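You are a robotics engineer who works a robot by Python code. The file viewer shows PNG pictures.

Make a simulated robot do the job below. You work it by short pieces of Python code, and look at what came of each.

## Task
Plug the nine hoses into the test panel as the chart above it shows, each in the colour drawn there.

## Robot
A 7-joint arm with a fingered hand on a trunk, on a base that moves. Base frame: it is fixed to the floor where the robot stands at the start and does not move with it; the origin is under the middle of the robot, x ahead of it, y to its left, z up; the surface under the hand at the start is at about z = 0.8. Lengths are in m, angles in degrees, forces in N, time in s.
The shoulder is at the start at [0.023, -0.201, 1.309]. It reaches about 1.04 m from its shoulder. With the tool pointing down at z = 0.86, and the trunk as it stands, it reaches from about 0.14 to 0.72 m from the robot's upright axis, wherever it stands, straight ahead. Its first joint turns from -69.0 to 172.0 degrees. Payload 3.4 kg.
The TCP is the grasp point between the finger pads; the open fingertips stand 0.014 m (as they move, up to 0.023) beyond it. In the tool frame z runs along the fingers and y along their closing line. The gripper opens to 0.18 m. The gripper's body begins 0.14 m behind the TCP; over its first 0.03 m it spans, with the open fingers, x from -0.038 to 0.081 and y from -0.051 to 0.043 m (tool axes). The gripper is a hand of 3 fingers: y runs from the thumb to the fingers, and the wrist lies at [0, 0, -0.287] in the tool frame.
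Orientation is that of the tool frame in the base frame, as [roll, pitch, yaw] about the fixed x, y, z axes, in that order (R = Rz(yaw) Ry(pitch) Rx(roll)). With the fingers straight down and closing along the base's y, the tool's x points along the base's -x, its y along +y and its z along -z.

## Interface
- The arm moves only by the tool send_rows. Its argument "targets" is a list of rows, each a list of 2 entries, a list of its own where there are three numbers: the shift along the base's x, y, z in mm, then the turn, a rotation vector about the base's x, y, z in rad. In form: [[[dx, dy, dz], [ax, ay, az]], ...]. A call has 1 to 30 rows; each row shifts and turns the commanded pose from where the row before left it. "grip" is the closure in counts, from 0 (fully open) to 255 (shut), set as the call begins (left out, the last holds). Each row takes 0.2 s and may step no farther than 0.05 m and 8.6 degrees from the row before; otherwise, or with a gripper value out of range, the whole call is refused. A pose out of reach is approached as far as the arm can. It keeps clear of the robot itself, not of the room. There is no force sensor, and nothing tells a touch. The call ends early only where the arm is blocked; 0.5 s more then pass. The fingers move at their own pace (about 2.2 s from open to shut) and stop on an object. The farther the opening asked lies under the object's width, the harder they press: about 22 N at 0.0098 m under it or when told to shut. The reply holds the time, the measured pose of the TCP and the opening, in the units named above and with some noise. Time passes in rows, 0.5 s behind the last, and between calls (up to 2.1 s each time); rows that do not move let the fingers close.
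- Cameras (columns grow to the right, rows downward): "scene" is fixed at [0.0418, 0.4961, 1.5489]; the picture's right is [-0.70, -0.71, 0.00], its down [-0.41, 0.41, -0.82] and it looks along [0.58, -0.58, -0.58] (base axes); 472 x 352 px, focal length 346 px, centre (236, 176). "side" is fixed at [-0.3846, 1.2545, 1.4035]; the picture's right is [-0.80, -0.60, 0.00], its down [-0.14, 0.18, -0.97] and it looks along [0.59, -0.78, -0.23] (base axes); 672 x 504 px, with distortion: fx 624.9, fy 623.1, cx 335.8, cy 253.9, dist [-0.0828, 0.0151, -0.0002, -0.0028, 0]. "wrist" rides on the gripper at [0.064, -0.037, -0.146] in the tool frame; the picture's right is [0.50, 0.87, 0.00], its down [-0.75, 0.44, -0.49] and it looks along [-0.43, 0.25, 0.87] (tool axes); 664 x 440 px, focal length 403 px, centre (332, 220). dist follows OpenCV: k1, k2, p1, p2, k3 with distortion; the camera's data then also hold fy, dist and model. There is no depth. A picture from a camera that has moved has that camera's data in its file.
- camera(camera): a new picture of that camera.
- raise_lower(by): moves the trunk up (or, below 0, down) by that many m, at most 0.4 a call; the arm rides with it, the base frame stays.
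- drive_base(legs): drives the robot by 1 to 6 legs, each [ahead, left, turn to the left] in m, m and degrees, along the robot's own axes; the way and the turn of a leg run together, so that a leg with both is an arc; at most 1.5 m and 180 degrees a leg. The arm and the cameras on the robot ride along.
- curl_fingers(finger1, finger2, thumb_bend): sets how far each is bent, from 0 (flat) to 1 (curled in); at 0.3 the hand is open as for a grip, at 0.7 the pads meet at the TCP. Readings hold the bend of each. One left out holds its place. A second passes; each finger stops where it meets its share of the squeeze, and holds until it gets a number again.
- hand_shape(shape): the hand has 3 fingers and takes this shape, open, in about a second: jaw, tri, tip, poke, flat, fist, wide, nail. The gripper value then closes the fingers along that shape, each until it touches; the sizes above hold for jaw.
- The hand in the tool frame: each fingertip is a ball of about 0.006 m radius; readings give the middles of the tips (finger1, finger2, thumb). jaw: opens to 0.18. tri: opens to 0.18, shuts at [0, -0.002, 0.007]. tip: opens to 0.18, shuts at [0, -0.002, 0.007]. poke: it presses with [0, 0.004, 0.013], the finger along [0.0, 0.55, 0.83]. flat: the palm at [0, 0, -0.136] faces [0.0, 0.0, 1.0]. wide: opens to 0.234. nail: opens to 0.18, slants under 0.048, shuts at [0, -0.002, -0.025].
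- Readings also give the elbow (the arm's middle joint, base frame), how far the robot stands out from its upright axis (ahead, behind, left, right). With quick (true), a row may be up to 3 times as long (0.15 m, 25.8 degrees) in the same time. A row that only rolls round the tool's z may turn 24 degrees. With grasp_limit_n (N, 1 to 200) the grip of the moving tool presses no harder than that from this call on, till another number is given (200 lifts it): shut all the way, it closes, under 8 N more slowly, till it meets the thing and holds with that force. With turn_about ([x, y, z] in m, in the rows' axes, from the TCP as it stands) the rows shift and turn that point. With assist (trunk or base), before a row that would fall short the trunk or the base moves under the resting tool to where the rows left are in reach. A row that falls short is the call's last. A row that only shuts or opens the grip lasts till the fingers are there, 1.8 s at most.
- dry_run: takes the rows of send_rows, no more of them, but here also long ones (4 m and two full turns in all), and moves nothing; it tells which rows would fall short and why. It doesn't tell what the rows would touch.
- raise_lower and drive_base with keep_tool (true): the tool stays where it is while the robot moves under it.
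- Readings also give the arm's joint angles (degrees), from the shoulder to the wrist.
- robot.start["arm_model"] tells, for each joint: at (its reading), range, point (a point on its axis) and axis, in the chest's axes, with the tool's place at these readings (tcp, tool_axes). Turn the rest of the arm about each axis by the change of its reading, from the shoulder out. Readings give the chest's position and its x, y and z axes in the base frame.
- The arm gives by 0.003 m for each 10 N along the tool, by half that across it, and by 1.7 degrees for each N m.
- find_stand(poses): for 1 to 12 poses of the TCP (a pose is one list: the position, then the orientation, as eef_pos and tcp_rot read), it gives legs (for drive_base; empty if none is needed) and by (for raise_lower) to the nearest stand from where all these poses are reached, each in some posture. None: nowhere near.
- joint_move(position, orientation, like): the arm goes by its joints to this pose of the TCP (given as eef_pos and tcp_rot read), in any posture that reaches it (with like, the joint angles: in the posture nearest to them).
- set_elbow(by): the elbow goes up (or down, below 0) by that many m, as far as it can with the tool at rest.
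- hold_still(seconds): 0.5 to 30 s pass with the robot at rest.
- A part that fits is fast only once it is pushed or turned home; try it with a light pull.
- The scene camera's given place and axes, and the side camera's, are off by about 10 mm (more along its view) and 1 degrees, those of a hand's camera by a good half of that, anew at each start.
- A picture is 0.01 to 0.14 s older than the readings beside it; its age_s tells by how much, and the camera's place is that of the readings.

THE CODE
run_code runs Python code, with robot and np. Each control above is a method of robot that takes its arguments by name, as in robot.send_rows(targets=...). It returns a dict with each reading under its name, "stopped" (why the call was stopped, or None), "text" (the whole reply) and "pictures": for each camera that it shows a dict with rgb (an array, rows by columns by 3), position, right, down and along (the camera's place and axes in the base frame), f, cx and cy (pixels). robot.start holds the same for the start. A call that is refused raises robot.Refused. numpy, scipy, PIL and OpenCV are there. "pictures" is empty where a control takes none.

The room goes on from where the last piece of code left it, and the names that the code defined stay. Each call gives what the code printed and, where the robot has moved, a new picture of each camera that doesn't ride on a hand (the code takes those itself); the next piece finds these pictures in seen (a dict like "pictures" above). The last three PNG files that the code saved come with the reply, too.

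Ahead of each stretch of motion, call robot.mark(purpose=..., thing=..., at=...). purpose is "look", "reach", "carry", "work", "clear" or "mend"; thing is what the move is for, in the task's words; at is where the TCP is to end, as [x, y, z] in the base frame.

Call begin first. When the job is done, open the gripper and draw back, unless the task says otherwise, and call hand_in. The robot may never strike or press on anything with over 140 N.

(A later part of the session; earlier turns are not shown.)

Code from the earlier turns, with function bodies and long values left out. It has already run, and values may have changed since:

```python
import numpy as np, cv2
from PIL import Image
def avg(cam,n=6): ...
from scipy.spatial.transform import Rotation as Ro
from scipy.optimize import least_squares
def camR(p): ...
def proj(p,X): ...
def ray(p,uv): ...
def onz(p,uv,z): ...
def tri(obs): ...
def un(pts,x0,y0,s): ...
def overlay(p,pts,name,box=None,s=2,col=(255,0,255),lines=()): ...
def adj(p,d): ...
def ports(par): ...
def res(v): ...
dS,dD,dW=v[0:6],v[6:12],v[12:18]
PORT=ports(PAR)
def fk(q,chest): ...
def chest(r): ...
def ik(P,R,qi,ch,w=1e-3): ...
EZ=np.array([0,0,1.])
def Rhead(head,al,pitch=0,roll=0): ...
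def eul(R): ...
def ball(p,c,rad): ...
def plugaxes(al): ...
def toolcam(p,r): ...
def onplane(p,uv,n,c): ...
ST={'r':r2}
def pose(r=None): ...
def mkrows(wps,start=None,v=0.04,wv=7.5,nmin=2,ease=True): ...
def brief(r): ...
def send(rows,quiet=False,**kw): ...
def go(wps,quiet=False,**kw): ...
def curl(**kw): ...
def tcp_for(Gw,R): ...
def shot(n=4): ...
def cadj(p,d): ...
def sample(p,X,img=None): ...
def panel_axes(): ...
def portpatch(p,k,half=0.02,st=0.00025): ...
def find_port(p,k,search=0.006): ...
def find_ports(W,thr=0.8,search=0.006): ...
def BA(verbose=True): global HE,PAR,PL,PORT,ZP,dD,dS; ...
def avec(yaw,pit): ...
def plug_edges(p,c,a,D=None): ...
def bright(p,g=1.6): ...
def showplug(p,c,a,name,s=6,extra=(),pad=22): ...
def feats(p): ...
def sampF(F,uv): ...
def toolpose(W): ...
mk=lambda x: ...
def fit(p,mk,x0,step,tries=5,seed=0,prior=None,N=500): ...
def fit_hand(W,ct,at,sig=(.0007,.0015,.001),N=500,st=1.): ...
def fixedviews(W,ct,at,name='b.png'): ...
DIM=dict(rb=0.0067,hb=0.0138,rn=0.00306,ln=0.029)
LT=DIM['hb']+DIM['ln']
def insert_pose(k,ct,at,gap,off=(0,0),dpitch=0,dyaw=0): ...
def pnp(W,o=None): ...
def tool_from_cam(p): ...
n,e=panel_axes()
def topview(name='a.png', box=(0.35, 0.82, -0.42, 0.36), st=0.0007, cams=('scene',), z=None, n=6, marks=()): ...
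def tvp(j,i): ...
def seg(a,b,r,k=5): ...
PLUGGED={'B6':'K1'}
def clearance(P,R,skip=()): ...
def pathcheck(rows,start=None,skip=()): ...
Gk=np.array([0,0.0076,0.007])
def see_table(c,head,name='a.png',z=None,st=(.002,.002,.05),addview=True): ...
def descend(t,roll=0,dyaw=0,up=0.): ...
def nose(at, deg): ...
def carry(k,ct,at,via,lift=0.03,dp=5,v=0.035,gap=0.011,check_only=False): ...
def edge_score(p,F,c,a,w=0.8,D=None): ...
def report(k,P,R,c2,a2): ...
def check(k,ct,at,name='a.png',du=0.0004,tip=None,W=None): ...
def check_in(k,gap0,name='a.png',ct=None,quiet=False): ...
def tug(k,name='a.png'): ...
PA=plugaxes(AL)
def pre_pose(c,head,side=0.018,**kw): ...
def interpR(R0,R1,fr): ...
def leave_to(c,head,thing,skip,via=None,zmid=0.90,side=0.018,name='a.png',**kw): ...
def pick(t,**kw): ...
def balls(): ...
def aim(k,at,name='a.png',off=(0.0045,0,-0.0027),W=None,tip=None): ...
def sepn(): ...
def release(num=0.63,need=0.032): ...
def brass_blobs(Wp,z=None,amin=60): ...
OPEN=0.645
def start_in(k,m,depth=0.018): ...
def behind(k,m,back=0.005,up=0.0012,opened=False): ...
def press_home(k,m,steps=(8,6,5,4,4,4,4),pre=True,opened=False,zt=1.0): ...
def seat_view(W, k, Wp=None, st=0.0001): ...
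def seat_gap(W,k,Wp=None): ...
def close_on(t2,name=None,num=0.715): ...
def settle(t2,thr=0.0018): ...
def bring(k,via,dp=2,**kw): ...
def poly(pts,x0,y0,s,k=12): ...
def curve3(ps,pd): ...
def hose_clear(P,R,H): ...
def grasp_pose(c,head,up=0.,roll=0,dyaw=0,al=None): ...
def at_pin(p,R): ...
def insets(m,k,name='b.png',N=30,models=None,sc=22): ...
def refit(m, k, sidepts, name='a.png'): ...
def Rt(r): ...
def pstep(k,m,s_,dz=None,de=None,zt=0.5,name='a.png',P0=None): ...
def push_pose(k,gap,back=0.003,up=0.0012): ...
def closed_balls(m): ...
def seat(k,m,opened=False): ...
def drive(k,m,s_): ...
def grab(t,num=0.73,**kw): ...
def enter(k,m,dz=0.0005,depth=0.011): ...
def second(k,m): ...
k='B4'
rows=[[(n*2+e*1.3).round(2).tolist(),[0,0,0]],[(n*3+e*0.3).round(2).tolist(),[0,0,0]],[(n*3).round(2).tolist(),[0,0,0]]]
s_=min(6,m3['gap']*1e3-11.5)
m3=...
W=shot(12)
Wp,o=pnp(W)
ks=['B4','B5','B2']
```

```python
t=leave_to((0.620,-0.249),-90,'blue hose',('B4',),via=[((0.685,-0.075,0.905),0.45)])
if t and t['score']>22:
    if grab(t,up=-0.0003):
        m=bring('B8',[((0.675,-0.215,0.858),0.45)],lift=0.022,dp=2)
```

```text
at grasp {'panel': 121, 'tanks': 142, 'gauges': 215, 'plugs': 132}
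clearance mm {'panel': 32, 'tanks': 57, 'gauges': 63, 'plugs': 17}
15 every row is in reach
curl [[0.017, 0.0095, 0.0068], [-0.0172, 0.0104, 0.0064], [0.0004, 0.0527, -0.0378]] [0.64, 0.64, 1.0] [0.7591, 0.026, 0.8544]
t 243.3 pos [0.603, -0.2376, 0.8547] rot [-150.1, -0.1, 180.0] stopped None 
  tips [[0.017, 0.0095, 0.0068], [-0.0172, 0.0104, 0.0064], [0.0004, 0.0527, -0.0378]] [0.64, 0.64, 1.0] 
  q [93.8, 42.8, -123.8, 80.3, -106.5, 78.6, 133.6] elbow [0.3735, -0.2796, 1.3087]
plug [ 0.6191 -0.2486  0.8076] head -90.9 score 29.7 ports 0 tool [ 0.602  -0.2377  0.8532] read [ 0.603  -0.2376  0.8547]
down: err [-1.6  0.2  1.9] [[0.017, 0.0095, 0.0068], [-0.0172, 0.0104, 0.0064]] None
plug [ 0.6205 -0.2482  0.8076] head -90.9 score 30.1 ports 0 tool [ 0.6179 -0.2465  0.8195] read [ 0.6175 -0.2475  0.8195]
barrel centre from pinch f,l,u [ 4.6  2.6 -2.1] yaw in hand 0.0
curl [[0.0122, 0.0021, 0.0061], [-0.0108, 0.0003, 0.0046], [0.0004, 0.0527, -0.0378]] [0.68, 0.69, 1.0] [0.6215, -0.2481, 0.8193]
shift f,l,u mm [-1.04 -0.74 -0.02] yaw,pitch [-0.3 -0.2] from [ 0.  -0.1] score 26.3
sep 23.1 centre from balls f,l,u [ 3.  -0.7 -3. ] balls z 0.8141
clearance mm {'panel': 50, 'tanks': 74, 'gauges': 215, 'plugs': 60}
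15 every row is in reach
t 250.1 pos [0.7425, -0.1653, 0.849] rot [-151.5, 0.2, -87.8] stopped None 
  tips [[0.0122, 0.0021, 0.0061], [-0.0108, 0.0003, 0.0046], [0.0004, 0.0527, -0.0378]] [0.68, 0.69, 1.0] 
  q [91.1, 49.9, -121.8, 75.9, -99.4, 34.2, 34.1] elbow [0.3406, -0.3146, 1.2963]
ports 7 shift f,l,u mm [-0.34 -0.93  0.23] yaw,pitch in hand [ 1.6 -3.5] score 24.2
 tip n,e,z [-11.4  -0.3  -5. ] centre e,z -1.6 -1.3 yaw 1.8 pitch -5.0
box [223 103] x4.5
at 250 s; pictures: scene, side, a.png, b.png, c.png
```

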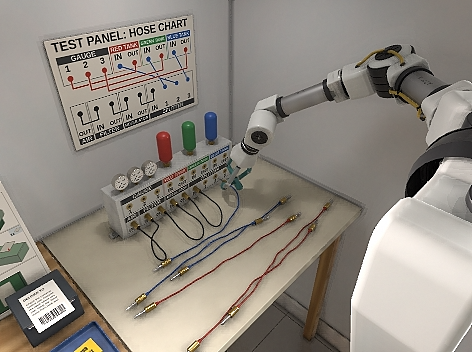

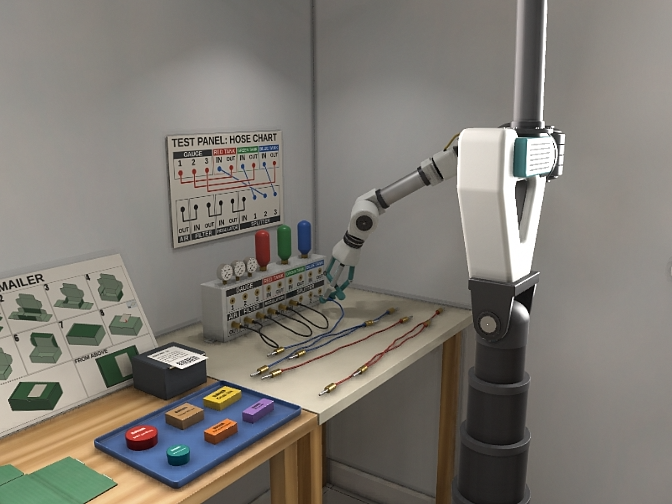

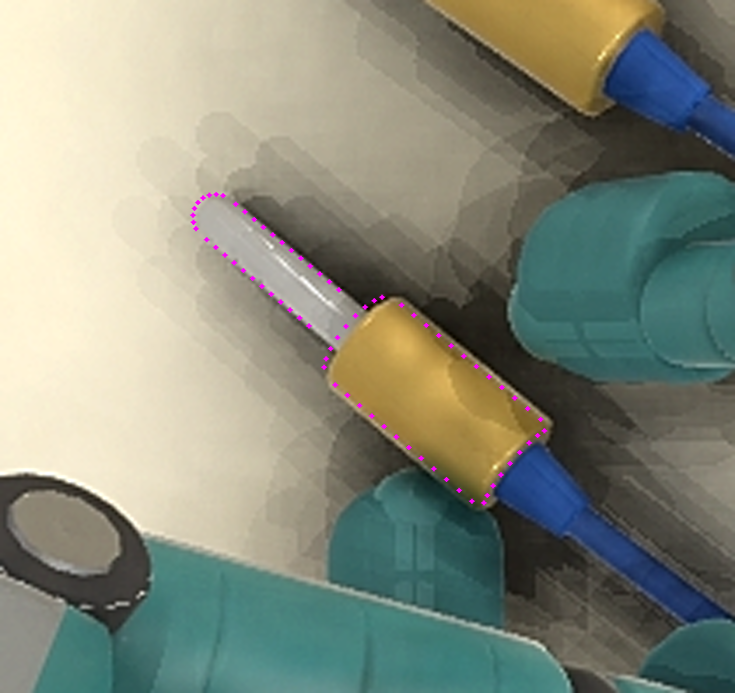

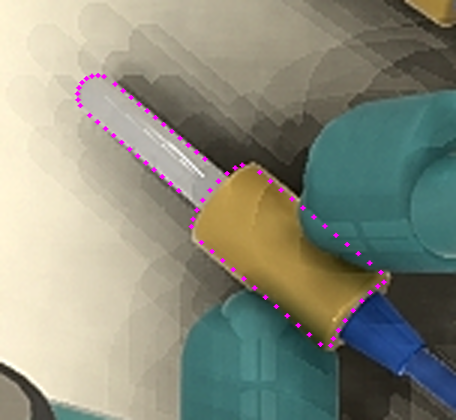

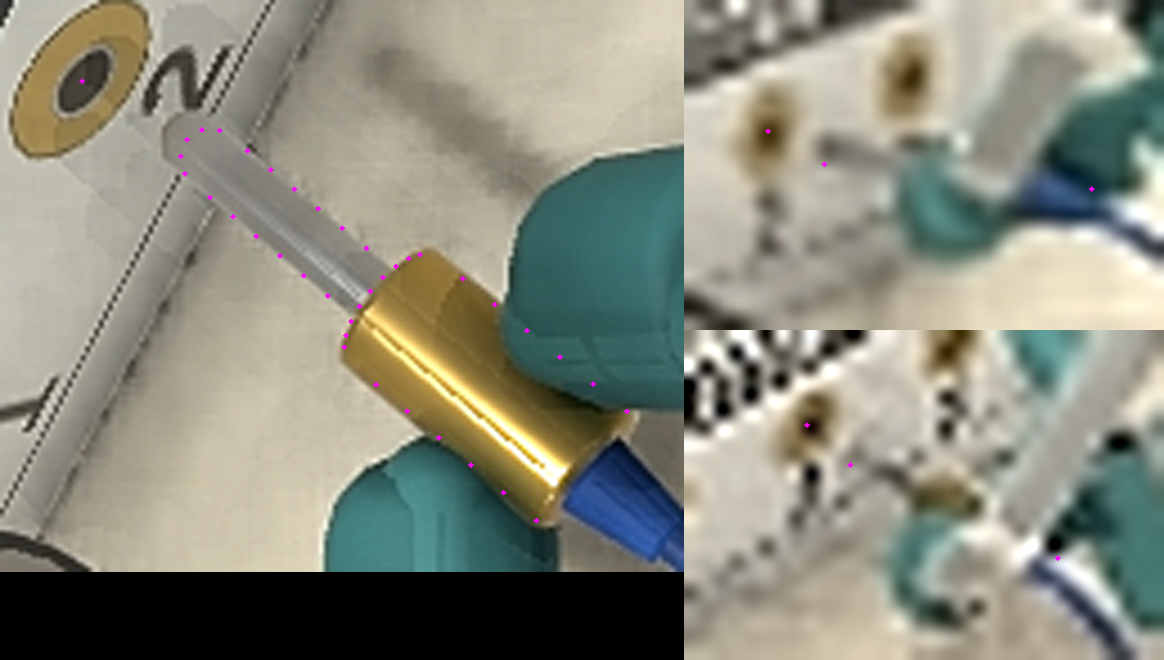

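```python
k='B8'
m=aim(k,nose(ST['at'],6),'c.png',off=np.array([0.003,0,-0.002]),W=m['W'],tip=np.array([223+188.5/4.5,103+138/4.5]))
```

```text
ports 7 shift f,l,u mm [-0.07 -1.02 -0.18] yaw,pitch in hand [-1.4  2.4] score 20.8
 tip n,e,z [-10.9  -2.6   0. ] centre e,z -1.7 -0.7 yaw -1.1 pitch 0.9
box [223 103] x4.5
at 250 s; pictures: c.png
```

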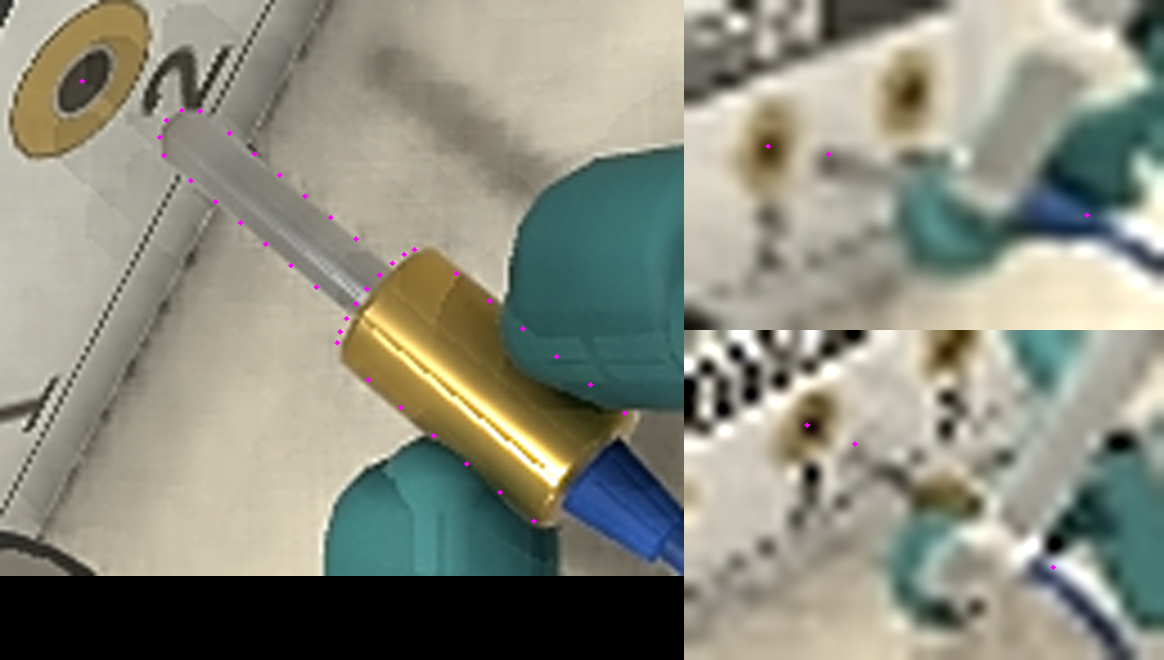

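```python
def second(k,m):
    if m is None or m['gap']>0.0225 or abs(m['balls'][2])>0.0038 or sepn()<0.019: print('CHECK enter'); return m,False
    curl(finger1=0.76,finger2=0.76)
    for i in range(2):
        s_=m['gap']*1e3-(10.0 if i==0 else 12.0); de=-(m['R']@m['at'])@e*-20
        d=n*s_+e*float(np.clip(de,-1,1))
        nr=3 if s_>6 else 2; rows=[[(d/nr).round(2).tolist(),[0,0,0]]]*nr
        if pathcheck(rows)<0.001: print('NOT MOVED'); return m,False
        send(rows,quiet=True); m=check_in(k,0.013,'b.png')
        if m['gap']<0.0155: return m,True
        if m['balls']@n>0.004 or abs(m['balls'][2])>0.0045: break
    print('CHECK second'); return m,False
def plug(k,m,dz=0.0,depth=0.012):
    m2=enter(k,m,dz=dz,depth=depth); m3,ok=second(k,m2)
    if not ok: return m3,False
    return seat(k,m3)
m4,ok=plug(k,m,dz=-0.0002)
```

```text
clearance mm {'panel': 26, 'tanks': 51, 'gauges': 206, 'plugs': 49}
gap 19.9 yaw -0.1 pitch 0.2 sc 18 np 6 | balls from centre n,e,z [-2.5  1.   1.8] | tips [[12.2, 2.1, 5.9], [-9.8, 2.0, 4.8]]
hand err [-1.8  0.7 -0.1] None
curl [[0.0122, 0.0021, 0.0059], [-0.0096, 0.0007, 0.0056], [0.0004, 0.0527, -0.0378]] [0.68, 0.7, 1.0] [0.7656, -0.1624, 0.85]
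clearance mm {'panel': 16, 'tanks': 42, 'gauges': 200, 'plugs': 46}
gap 12.4 yaw 0.1 pitch -0.4 sc 16 np 6 | balls from centre n,e,z [-2.9  0.2  2. ] | tips [[12.7, 4.9, 5.8], [-9.3, 2.7, 4.8]]
curl [[0.0202, 0.0116, 0.0073], [-0.0201, 0.0116, 0.0066], [0.0004, 0.0527, -0.0378]] [0.63, 0.63, 1.0] [0.7755, -0.1606, 0.8495]
gap 11.8 yaw 0.4 pitch 0.1 sc 18 np 6 | balls from centre n,e,z [-6.4  2.1 -2.5] | tips [[20.2, 11.6, 7.3], [-20.1, 11.6, 6.6]]
behind err [ 0.9 -1.5 -1. ]
curl [[0.0087, 0.0039, 0.0075], [-0.0075, 0.0039, 0.0098], [0.0004, 0.0527, -0.0378]] [0.68, 0.69, 1.0] [0.757, -0.1661, 0.8495]
gap 11.5 yaw 1.7 pitch -0.6 sc 21 np 6 | balls from centre n,e,z [-18.6   0.2  -2. ] | tips [[8.7, 3.9, 7.5], [-7.5, 3.9, 9.8]]
gap 10.8 yaw 1.5 pitch 0.3 sc 18 np 6 | balls from centre n,e,z [-18.9   0.8  -1.5] | tips [[5.3, 6.1, 8.3], [-9.7, 6.2, 8.0]]
   cmd 4.8 lag n,e,z [2.1 1.5 0.9] each ball [[-18.8, -6.7, -1.6], [-19.0, 8.3, -1.5]] 
curl [[0.0069, 0.0039, 0.0074], [-0.0081, 0.0046, 0.0066], [0.0004, 0.0527, -0.0378]] [0.7, 0.69, 1.0] [0.7587, -0.165, 0.8491]
gap 10.4 yaw 0.3 pitch -1.1 sc 16 np 6 | balls from centre n,e,z [-17.2   0.3  -0.6] | tips [[5.7, 6.5, 6.8], [-8.8, 6.4, 7.0]]
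   cmd 10.8 lag n,e,z [5.1 0.8 2. ] each ball [[-17.3, -7.0, -0.5], [-17.1, 7.5, -0.7]] 
gap 4.7 yaw 1.0 pitch -0.6 sc 15 np 6 | balls from centre n,e,z [-18.1   0.3  -0.6] | tips [[5.8, 8.0, 7.3], [-9.2, 8.2, 6.5]]
   cmd 16.8 lag n,e,z [4.8 1.  2.3] each ball [[-17.8, -7.2, -0.9], [-18.3, 7.8, -0.3]] 
gap -1.2 yaw 1.0 pitch -0.0 sc 19 np 5 | balls from centre n,e,z [-17.7   0.1  -0.5] | tips [[5.8, 8.0, 7.3], [-9.3, 8.2, 7.5]]
   cmd 22.8 lag n,e,z [4.8 0.9 2.7] each ball [[-17.7, -7.4, -0.3], [-17.7, 7.7, -0.6]] 
gauge [-1.7 -1.7 -1.7 -1.7 -1.8]
curl [[0.0067, 0.0156, 0.0079], [-0.0091, 0.0085, 0.0086], [0.0004, 0.0527, -0.0378]] [0.66, 0.68, 1.0] [0.7751, -0.1642, 0.8523]
gap -1.0 yaw 0.0 pitch 0.2 sc 18 np 6 | balls from centre n,e,z [-21.9  -5.1   8.5] | tips [[7.7, 5.4, 7.2], [-4.7, 1.0, 6.7]]
gauge after pull [-2.8 -2.8 -2.5 -1.7 -1.5]
HOME
at 264 s; pictures: scene, side, b.png, a.png
```

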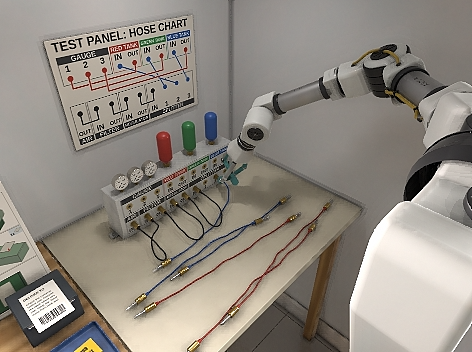

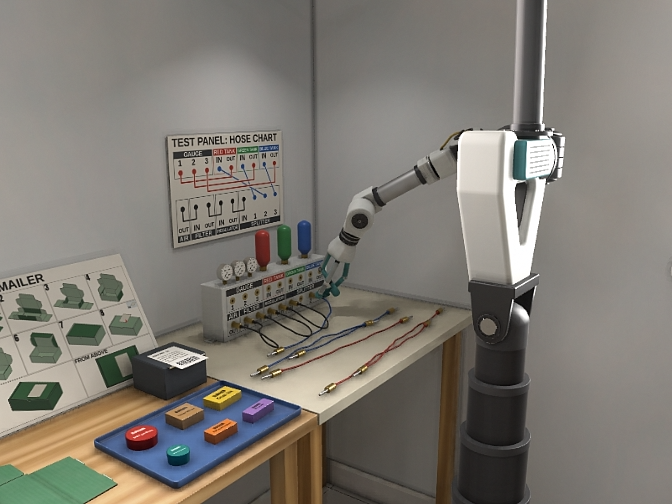

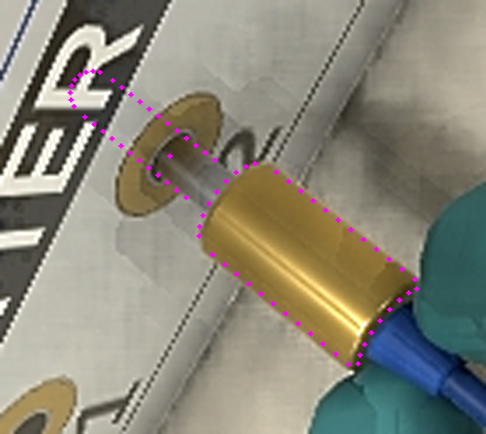

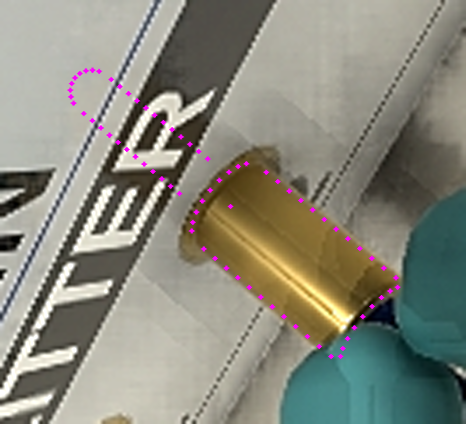

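```python
def drive(k,m,s_):
    for i in range(7):
        m=pstep(k,m,s_,dz=(float(np.clip(0.6-m['balls'][2]*1e3,-1.5,1.5))*0.7+(0.6 if i==0 else 0)))
        if (m['gap']<0.0003 and m['lag']>5.6) or (m['gap']<-0.0006 and m['lag']>4.5): break
        if m['lag']>8.5 or abs(m['balls'][2])>0.0045 or m['balls']@n>-0.0138 or sepn()<0.012: print('CHECK'); return m,False
        s_=float(np.clip(m['gap']*1e3+7.5-m['lag'],2.0,7))
    else: return m,False
    print('gauge',seat_gap(m['W'],k,m['Wp']))
    ty=np.array(ST['r']['fingertips'][:2])[:,1].mean()*1e3; back=m['lag']+0.87*(ty-2.5)+3.5
    send([[((-n*back-EZ*1.5)/3).round(2).tolist(),[0,0,0]]]*3,quiet=True); m=check_in(k,0.,'a.png')
    g=seat_gap(m['W'],k,m['Wp']); print('pulled back %.1f; gauge'%back,g); ok=m['gap']<0.0007
    if ok: PLUGGED[k]=1
    print('HOME' if ok else 'NOT HOME'); return m,ok
topview('a.png',box=(0.50,0.82,-0.30,0.34),st=0.0006,cams=('scene','side'),n=10)
```

```text
at 264 s; pictures: a.png
```

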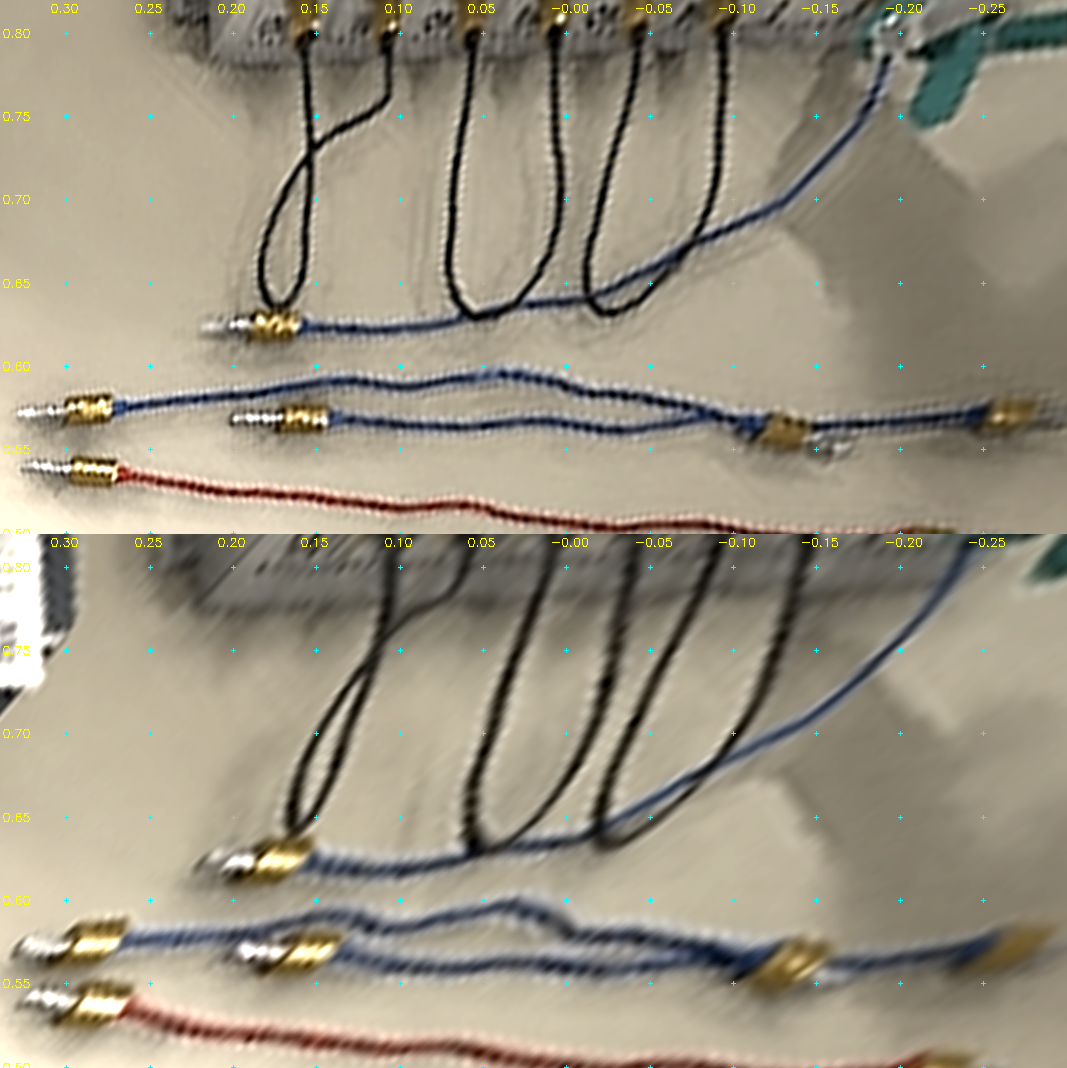

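```python
_st=see_table
def leave_to(c,head,thing,skip,via=None,zmid=0.90,side=0.018,name='a.png',shift=(0,0,0),w1d=(-0.02,0,0.035),**kw):
    P0,R0=pose(); pg=pre_pose(c,head,side,**kw); g=grasp_pose(c,head,**kw); pg=(pg[0]+np.array(shift),pg[1])
    print('at grasp',{k:round(v*1e3) for k,v in clearance(*g).items()})
    w1=(P0+np.array(w1d),R0)
    if via is None:
        mid=(w1[0]+pg[0])/2; mid[2]=max(mid[2],zmid); mid[0]=min(mid[0],0.70); via=[(mid,0.55)]
    wps=[w1]+[(np.array(p,float),interpR(R0,pg[1],fr)) for p,fr in via]+[pg]
    rows=mkrows(wps); cl=pathcheck(rows,skip=skip); d=robot.dry_run(targets=rows[:30])['text'].split('\n')[0]; print(len(rows),d)
    if cl<0.003 or 'every row' not in d: print('NOT MOVED'); return None
    robot.mark(purpose='clear',thing=ST.get('thing',thing),at=w1[0].round(3).tolist())
    curl(finger1=OPEN,finger2=OPEN)
    if sepn()<0.031: curl(finger1=OPEN-0.01,finger2=OPEN-0.01)
    robot.mark(purpose='reach',thing=thing,at=g[0].round(3).tolist()); ST['thing']=thing
    r=send(mkrows(wps))
    return see_table(c,head,name)
t=leave_to((0.627,0.175),90,'blue hose',('B8',),via=[((0.67,-0.04,0.91),0.35)],shift=(-0.004,-0.012,0))
```

```text
at grasp {'panel': 79, 'tanks': 147, 'gauges': 90, 'plugs': 61}
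clearance mm {'panel': 35, 'tanks': 59, 'gauges': 78, 'plugs': 60}
14 every row is in reach
curl [[0.0184, 0.0094, 0.0066], [-0.0174, 0.01, 0.008], [0.0004, 0.0527, -0.0378]] [0.64, 0.64, 1.0] [0.7653, -0.1673, 0.8566]
t 269.8 pos [0.6405, 0.1538, 0.8563] rot [-150.1, 0.1, 0.2] stopped None 
  tips [[0.0184, 0.0094, 0.0066], [-0.0174, 0.01, 0.008], [0.0004, 0.0527, -0.0378]] [0.64, 0.64, 1.0] 
  q [78.9, 33.5, -107.2, 72.2, -62.3, 48.3, -66.6] elbow [0.4008, -0.2228, 1.2314]
plug [0.6254 0.1753 0.8076] head 89.9 score 27.5 ports 0 tool [0.6403 0.1528 0.8561] read [0.6405 0.1538 0.8563]
at 270 s; pictures: scene, side, a.png
```

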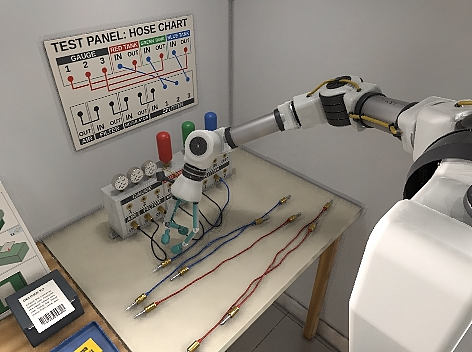

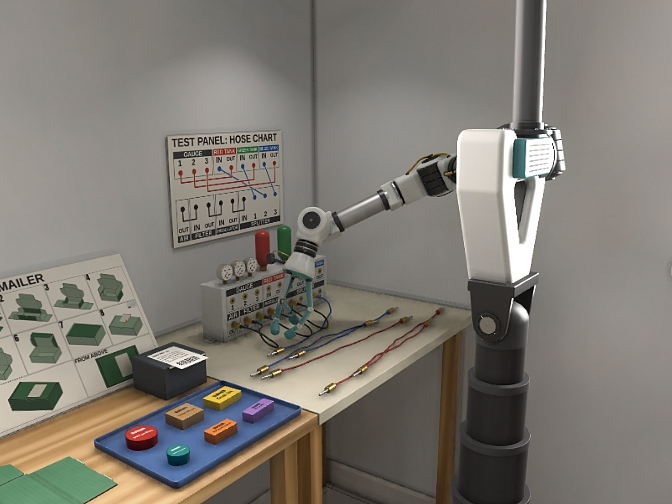

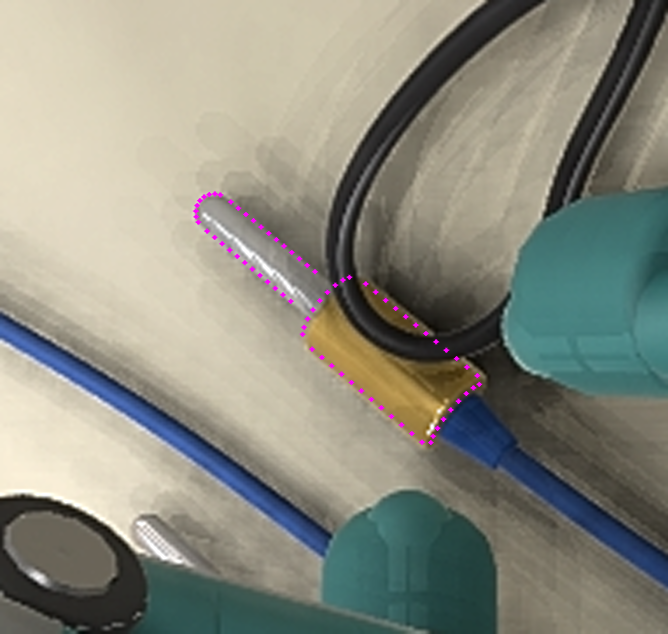

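```python
g=grasp_pose(t['c'],t['head'],0.0); a=avec(np.radians(t['head']),0)
wps=[(g[0]-a*0.026+EZ*0.018,g[1]),(g[0]-a*0.026+EZ*0.002,g[1])]
rows=mkrows(wps[:1],start=(t['P'],t['R']),v=0.016,ease=False)+[[[0,0,-10.],[0,0,0]],[(a*2-EZ*6.5).tolist(),[0,0,0]]]+[[(a*7.5-EZ*0.2).tolist(),[0,0,0]]]*3
r=send(rows,quiet=True); print(r['fingertips'],((pose()[0]-g[0])*1e3).round(1))
t2=see_table(t['c'],t['head'],st=(.001,.001,.03),addview=False)
f=PA.T@(t2['ct']-Gk); print('barrel centre from pinch f,l,u',(f*1e3).round(1),'yaw in hand %.1f'%np.degrees(np.arcsin((PA.T@t2['at'])[1])))
```

```text
[[0.0184, 0.0094, 0.0066], [-0.0174, 0.01, 0.008], [0.0004, 0.0527, -0.0378]] [ 0.9 -1.5  1.5]
plug [0.6257 0.1773 0.8076] head 90.0 score 26.1 ports 0 tool [0.6248 0.1747 0.8183] read [0.6263 0.1729 0.8194]
barrel centre from pinch f,l,u [ 5.7 -0.9 -0.9] yaw in hand -0.2
at 272 s; pictures: scene, side, a.png
```

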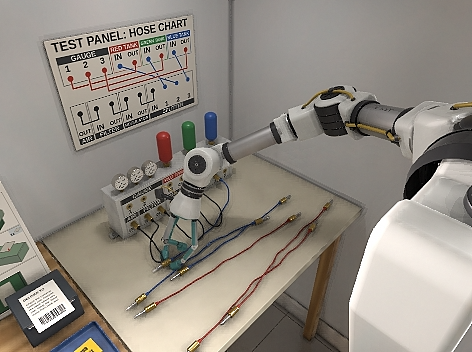

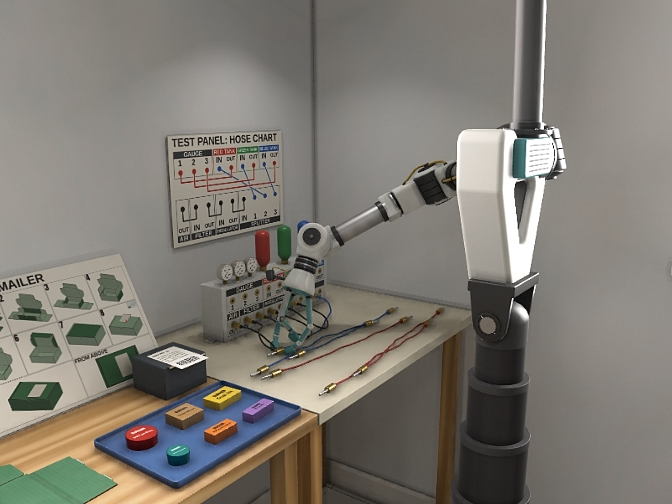

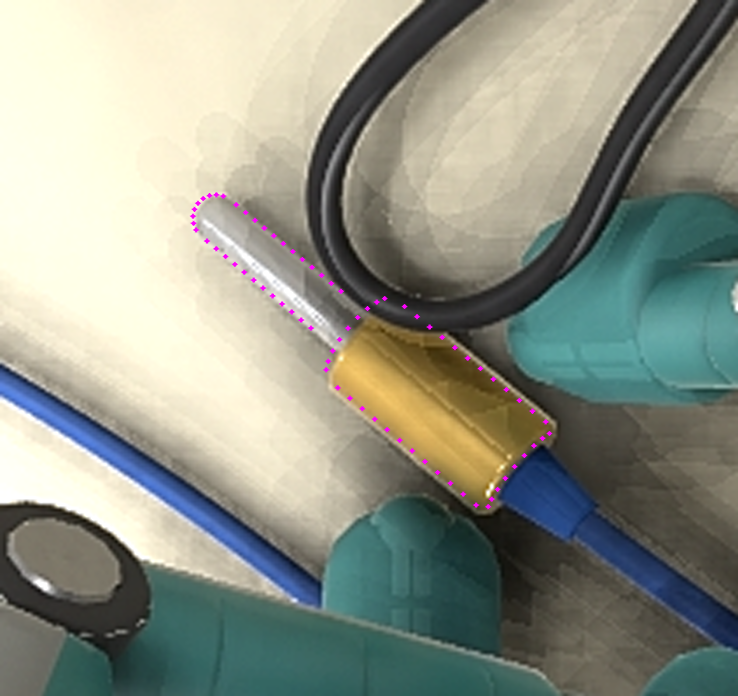

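```python
ST['ct'],ST['at']=close_on(t2,'b.png',num=0.73)
def carry(k,ct,at,via,lift=0.03,dp=5,v=0.035,gap=0.011,check_only=False,first=(0,0)):
    P0,R0=pose(); n,e=panel_axes()
    Pi,Ri=insert_pose(k,ct,nose(at,dp),gap)
    wps=[(P0+[first[0],first[1],lift],R0)]
    w=Ro.from_matrix(Ri@R0.T).as_rotvec()
    for p,fr in via: wps.append((np.array(p,float),Ro.from_rotvec(w*fr).as_matrix()@R0))
    wps+=[(Pi-n*0.018+[0,0,0.004],Ri),(Pi,Ri)]
    rows=mkrows(wps,v=v); cl=pathcheck(rows); d=robot.dry_run(targets=rows[:30])['text'].split('\n')[0]; print(len(rows),d)
    if check_only or cl<0.002 or 'every row' not in d: print('NOT MOVED'); return None
    r=send(rows); return r
if ST['held']:
    k='T4'; m=bring(k,[((0.572,0.125,0.862),0.15),((0.585,0.06,0.895),0.5)],lift=0.016,first=(-0.014,-0.008),dp=3)
```

```text
curl [[0.0073, -0.0003, 0.0051], [-0.014, 0.0053, 0.0069], [0.0004, 0.0527, -0.0378]] [0.7, 0.66, 1.0] [0.6265, 0.1727, 0.8191]
shift f,l,u mm [-0.52 -1.57 -0.42] yaw,pitch [-4.1 -0.3] from [-0.2  0.1] score 22.9
sep 22.1 centre from balls f,l,u [ 5.2 -1.6 -3.4] balls z 0.8121
clearance mm {'panel': 57, 'tanks': 73, 'gauges': 70, 'plugs': 58}
14 every row is in reach
t 276.9 pos [0.7344, 0.0273, 0.9164] rot [-152.4, -0.1, -84.3] stopped None 
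  tips [[0.0101, 0.0049, 0.0058], [-0.0117, 0.001, 0.006], [0.0004, 0.0527, -0.0378]] [0.68, 0.68, 1.0] 
  q [97.7, 34.7, -118.0, 85.1, -106.2, 48.3, 54.9] elbow [0.4034, -0.2334, 1.3348]
ports 4 shift f,l,u mm [-0.03 -0.99  0.04] yaw,pitch in hand [-11.   -0.3] score 24.2
 tip n,e,z [-12.1  -4.   -3.1] centre e,z 1.3 -1.1 yaw -7.2 pitch -2.6
box [226  91] x4.5
at 277 s; pictures: scene, side, b.png, c.png
```

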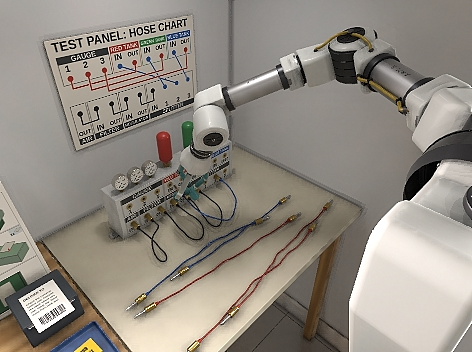

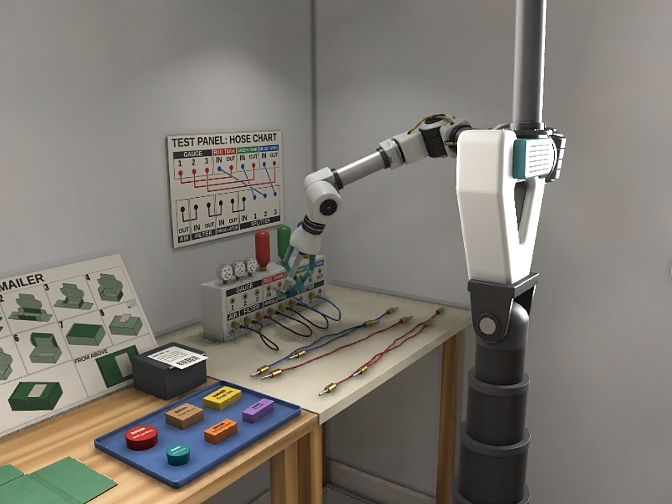

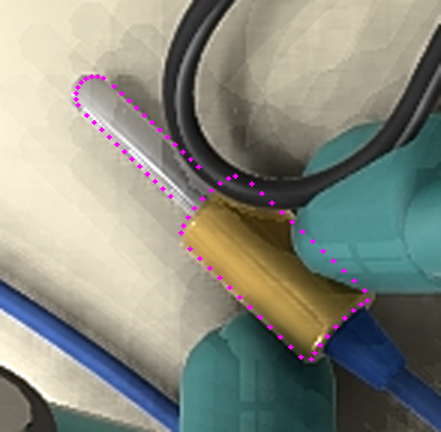

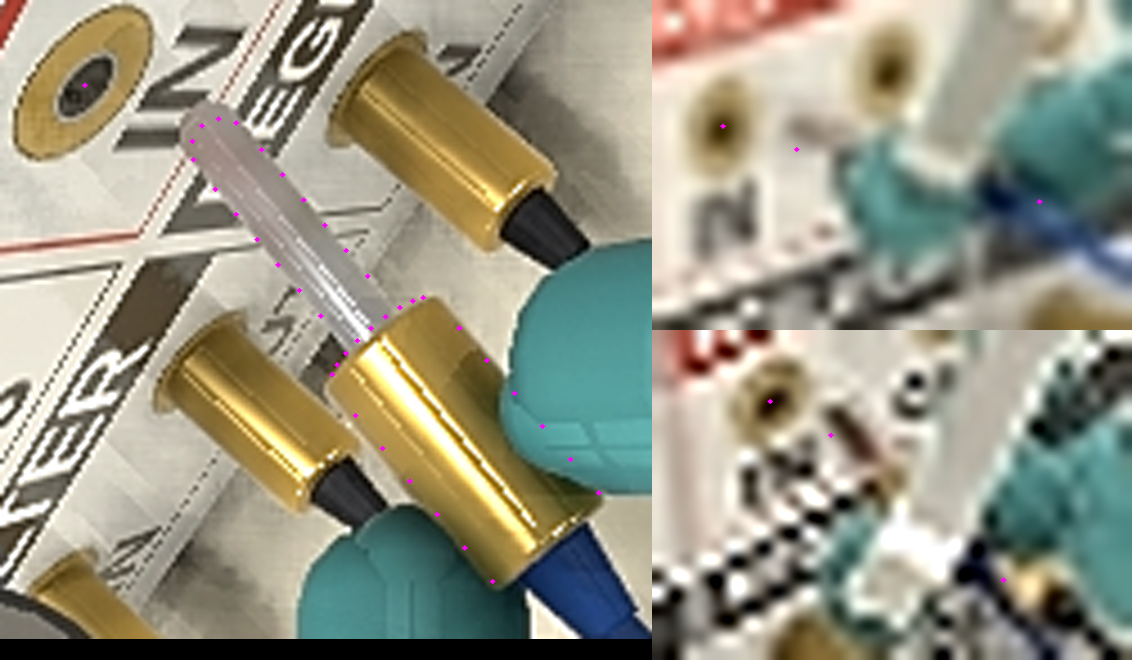

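```python
def reaim(k,m,disp,du=0.,dp=6):
    a0=PA.T@m['at']; at=PA@avec(np.arctan2(a0[1],a0[0]),np.arcsin(a0[2])+np.radians(dp))
    return check(k,m['ct']+PA@np.array([0,0,du]),at,'c.png',du=0.0003,W=m['W'],tip=m['lo']+np.array(disp)/4.5)
m1=reaim(k,m,(209,129),du=0.0005)
```

```text
ports 4 shift f,l,u mm [ 0.67 -0.31  0.08] yaw,pitch in hand [-13.4   4.1] score 25.6
 tip n,e,z [-11.6  -6.    0.8] centre e,z 1.1 -0.5 yaw -9.6 pitch 1.8
box [226  91] x4.5
at 277 s; pictures: c.png
```

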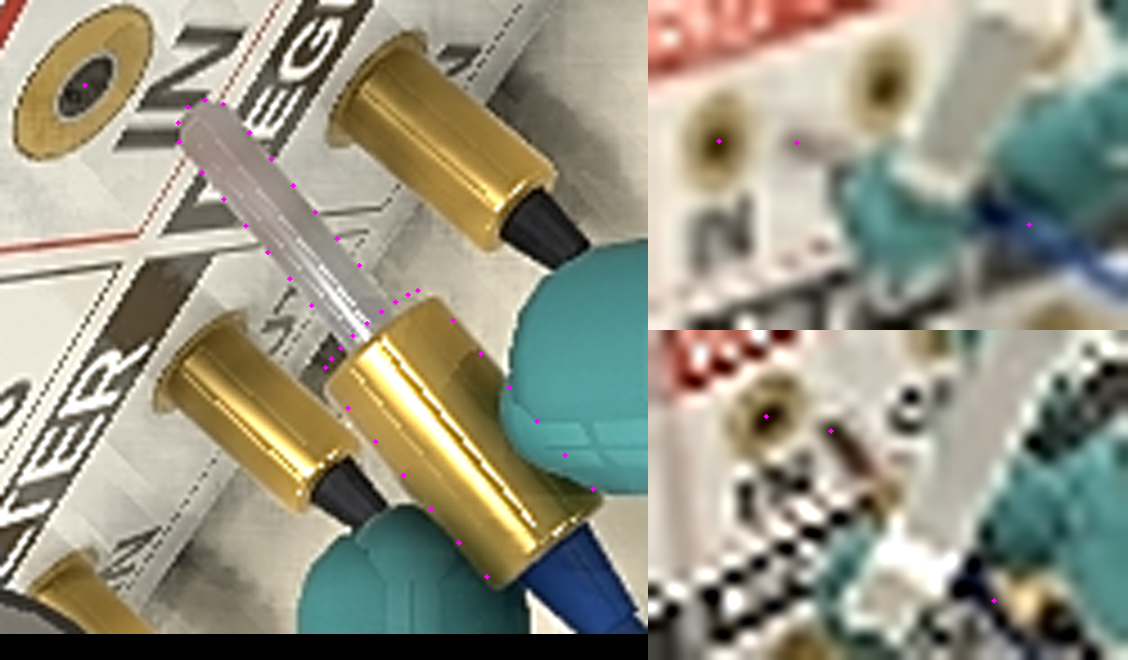

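```python
def tipfit(k,m,disp,du=0.,name='c.png',uv=None):
    Wp,P,R=m['Wp'],m['P'],m['R']; cw,aw=P+R@m['ct'],R@m['at']; fr=cw+aw*DIM['hb']
    v=Wp['position']-fr; fr=fr+v/v[2]*du
    uv=m['lo']+np.array(disp)/4.5 if uv is None else uv
    x=least_squares(lambda x:proj(Wp,fr+avec(*x)*(DIM['ln']-DIM['rn']))[0]-uv,[np.arctan2(aw[1],aw[0]),np.arcsin(aw[2])]).x
    a=avec(*x); c=fr-a*DIM['hb']; m1={**m,'ct':R.T@(c-P),'at':R.T@a}; report(k,P,R,m1['ct'],m1['at']); print('centre from balls',(PA.T@(m1['ct']-balls())*1e3).round(1))
    X=plug_edges(Wp,c,a)[0]; lo=m['lo']; hi=(proj(Wp,np.r_[X,[PORT[k]]]).max(0)+12).astype(int)
    g=min(2.2,160/np.median(Wp['rgb'][lo[1]:hi[1],lo[0]:hi[0]].max(-1)))
    A=overlay(bright(Wp,g),list(X[::2])+[PORT[k]],None,(lo[0],lo[1],hi[0],hi[1]),4.5); Bs=[]
    for cam,d in(('side',dD),('scene',dS)):
        p=adj(avg(cam,16),d); u=proj(p,c+a*0.012)[0].astype(int); box=(u[0]-16,u[1]-11,u[0]+16,u[1]+11)
        sub=p['rgb'][box[1]:box[3],box[0]:box[2]]
        Bs.append(overlay(bright(p,min(2.2,170/np.median(sub.max(-1)))),[PORT[k],c-a*.026,c+a*.04],None,box,15))
    B=np.concatenate(Bs,0); h=max(A.shape[0],B.shape[0])
    Image.fromarray(np.concatenate([np.pad(I,((0,h-I.shape[0]),(0,0),(0,0))) for I in(A,B)],1)).save(name)
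    return m1
m1=tipfit(k,m,(208.5,129),du=0.0007)
```

```text
tip n,e,z [-15.   -9.3   8.4] centre e,z 3.4 -5.5 yaw -17.2 pitch 19.0
centre from balls [ 6.6  1.  -7.7]
at 277 s; pictures: c.png
```

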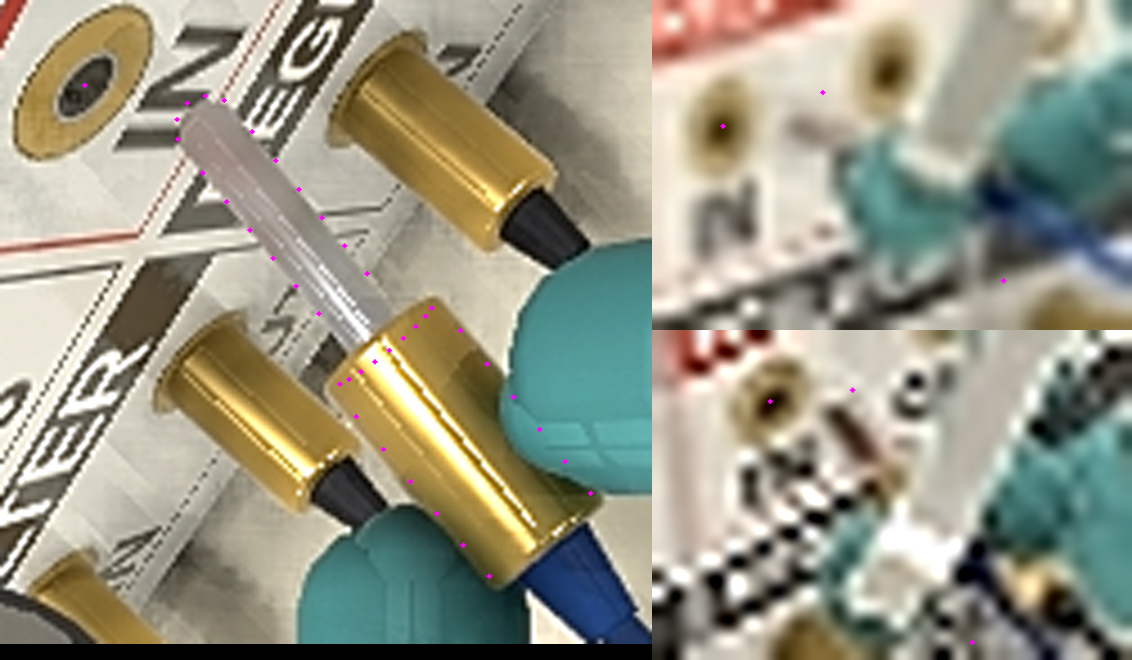

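```python
def settip(k,m,tipv,cen):
    # tipv: (n,e,z) of the tip in mm from the port; cen: (e,z) of the barrel's centre
    T=PORT[k]+(n*tipv[0]+e*tipv[1]+EZ*tipv[2])/1e3; de,dz=(tipv[1]-cen[0])/1e3,(tipv[2]-cen[1])/1e3
    a=(n*np.sqrt(LT**2-de**2-dz**2)+e*de+EZ*dz)/LT; c=T-a*LT
    m1={**m,'ct':m['R'].T@(c-m['P']),'at':m['R'].T@a}; report(k,m['P'],m['R'],m1['ct'],m1['at']); return m1
m1=settip(k,m,(-12.0,-6.4,1.6),(1.2,-0.6))
m2=enter(k,m1,dz=0,depth=0.011)
```

```text
tip n,e,z [-12.   -6.4   1.6] centre e,z 1.2 -0.6 yaw -10.2 pitch 2.9
clearance mm {'panel': 32, 'tanks': 49, 'gauges': 47, 'plugs': 54}
gap 19.9 yaw 2.1 pitch -0.0 sc 18 np 1 | balls from centre n,e,z [-5.7 -0.2  4.8] | tips [[10.1, 4.9, 5.8], [-12.3, 1.4, 4.6]]
hand err [-1.5 -1.1  0.9] None
at 279 s; pictures: scene, side, b.png
```

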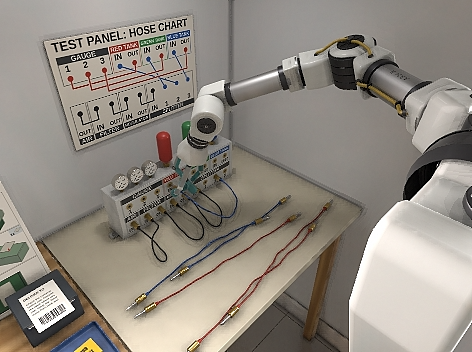

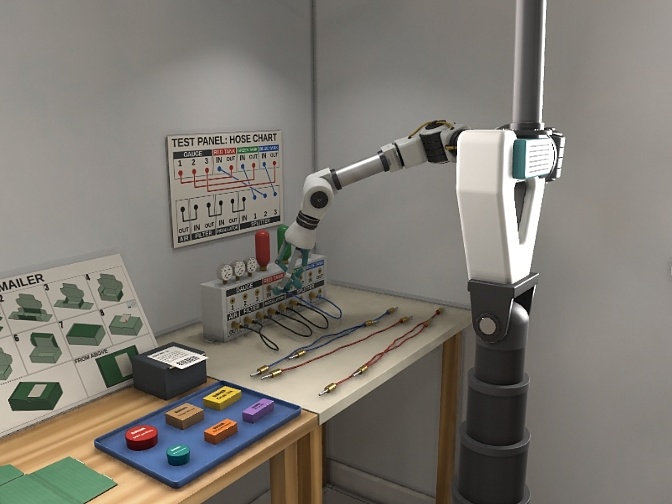

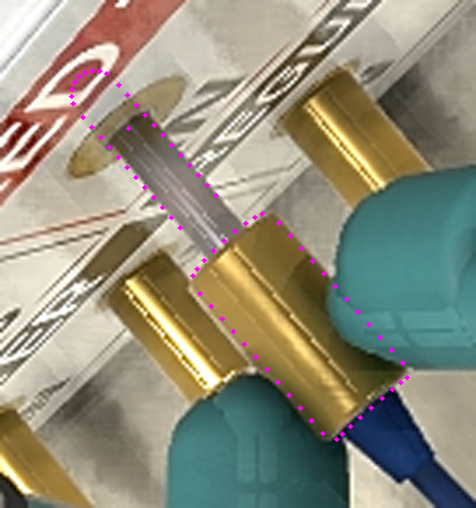

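```python
rows=[[(n*2.3+e*0.4-EZ*0.3).round(2).tolist(),[0,0,0]]]*3
send(rows,quiet=True); m3=check_in(k,0.017,'a.png')
if m3['gap']>0.0155 and m3['balls'][2]<0.0042 and sepn()>0.02:
    curl(finger1=0.76,finger2=0.76)
    send([[(n*3).round(2).tolist(),[0,0,0]]]*2,quiet=True); m3=check_in(k,0.013,'b.png')
```

```text
gap 17.7 yaw 0.9 pitch 0.6 sc 17 np 1 | balls from centre n,e,z [-3.4  0.2  3.5] | tips [[9.0, 8.3, 6.1], [-12.3, 1.4, 4.6]]
curl [[0.0098, 0.0057, 0.0064], [-0.0093, -0.0004, 0.0035], [0.0004, 0.0527, -0.0378]] [0.68, 0.69, 1.0] [0.7623, 0.0264, 0.9173]
gap 12.4 yaw 4.3 pitch -0.1 sc 12 np 0 | balls from centre n,e,z [-0.9  1.3  3. ] | tips [[9.4, 6.4, 5.7], [-11.6, -0.4, 3.8]]
at 281 s; pictures: scene, side, a.png, b.png
```

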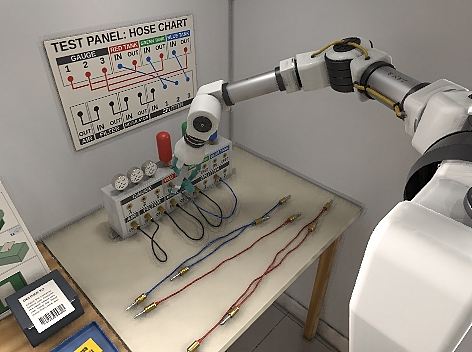

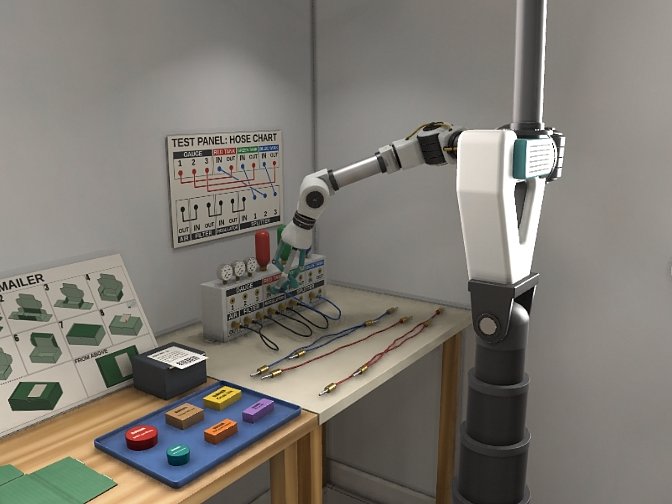

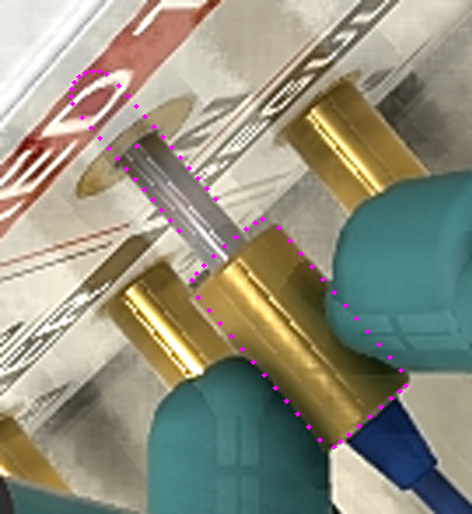

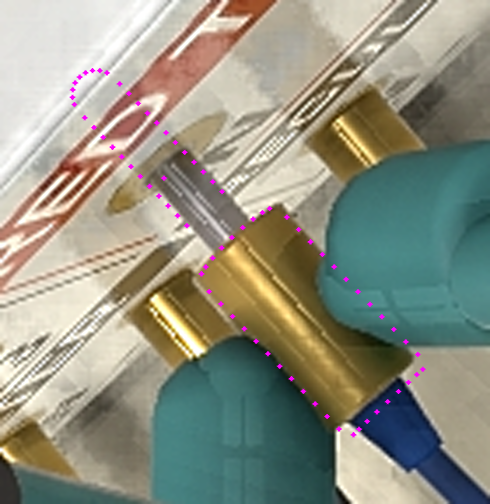

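```python
m4,ok=seat(k,m3)
```

```text
curl [[0.0185, 0.0118, 0.0075], [-0.0191, 0.0096, 0.0063], [0.0004, 0.0527, -0.0378]] [0.63, 0.63, 1.0] [0.7714, 0.0252, 0.9166]
gap 13.8 yaw 1.5 pitch -0.0 sc 16 np 0 | balls from centre n,e,z [-4.7 -2.8 -1.8] | tips [[18.5, 11.8, 7.5], [-19.1, 9.6, 6.3]]
behind err [0.8 1.2 1.3]
curl [[0.0081, 0.0036, 0.0075], [-0.0076, 0.003, 0.0069], [0.0004, 0.0527, -0.0378]] [0.69, 0.69, 1.0] [0.749, 0.0285, 0.9173]
gap 11.8 yaw -0.5 pitch -0.3 sc 19 np 2 | balls from centre n,e,z [-19.2   0.3   1. ] | tips [[8.1, 3.6, 7.5], [-7.6, 3.0, 6.9]]
gap 11.5 yaw 1.2 pitch -0.7 sc 19 np 2 | balls from centre n,e,z [-19.    1.1  -1. ] | tips [[8.4, 6.7, 6.7], [-8.7, 6.1, 7.8]]
   cmd 5.4 lag n,e,z [ 2.2  0.4 -0.2] each ball [[-19.4, -7.5, -0.7], [-18.5, 9.6, -1.3]] 
curl [[0.0079, 0.0042, 0.0075], [-0.0078, 0.0037, 0.0066], [0.0004, 0.0527, -0.0378]] [0.69, 0.69, 1.0] [0.7533, 0.0274, 0.9164]
gap 8.9 yaw -0.7 pitch -0.0 sc 16 np 2 | balls from centre n,e,z [-18.3   0.3   0.2] | tips [[7.5, 6.4, 7.3], [-7.8, 6.7, 7.0]]
   cmd 11.4 lag n,e,z [ 4.6 -0.1  0.6] each ball [[-18.0, -7.4, 0.2], [-18.5, 7.9, 0.3]] 
gap 0.5 yaw 0.1 pitch 0.0 sc 18 np 1 | balls from centre n,e,z [-18.4   0.6  -1.1] | tips [[7.5, 6.4, 7.3], [-7.8, 6.7, 7.0]]
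   cmd 18.4 lag n,e,z [ 3.4 -0.3  2.2] each ball [[-18.1, -7.0, -1.1], [-18.6, 8.2, -1.0]] 
gap -1.3 yaw -0.6 pitch 0.2 sc 18 np 1 | balls from centre n,e,z [-18.5  -0.7   1.7] | tips [[8.3, 6.4, 6.9], [-7.8, 6.7, 7.0]]
   cmd 23.0 lag n,e,z [ 6.2 -0.2  0.7] each ball [[-18.3, -8.8, 1.8], [-18.7, 7.3, 1.5]] 
gauge [-2.1 -1.9 -1.9 -1.8 -1.9]
gap -1.6 yaw 0.5 pitch -0.1 sc 19 np 1 | balls from centre n,e,z [-20.4  -0.3   2.9] | tips [[8.2, 1.1, 5.3], [-7.0, 0.3, 6.0]]
pulled back 13.2; gauge [-3.  -2.4 -2.3 -2.3 -2.9]
HOME
at 291 s; pictures: scene, side, b.png, a.png
```

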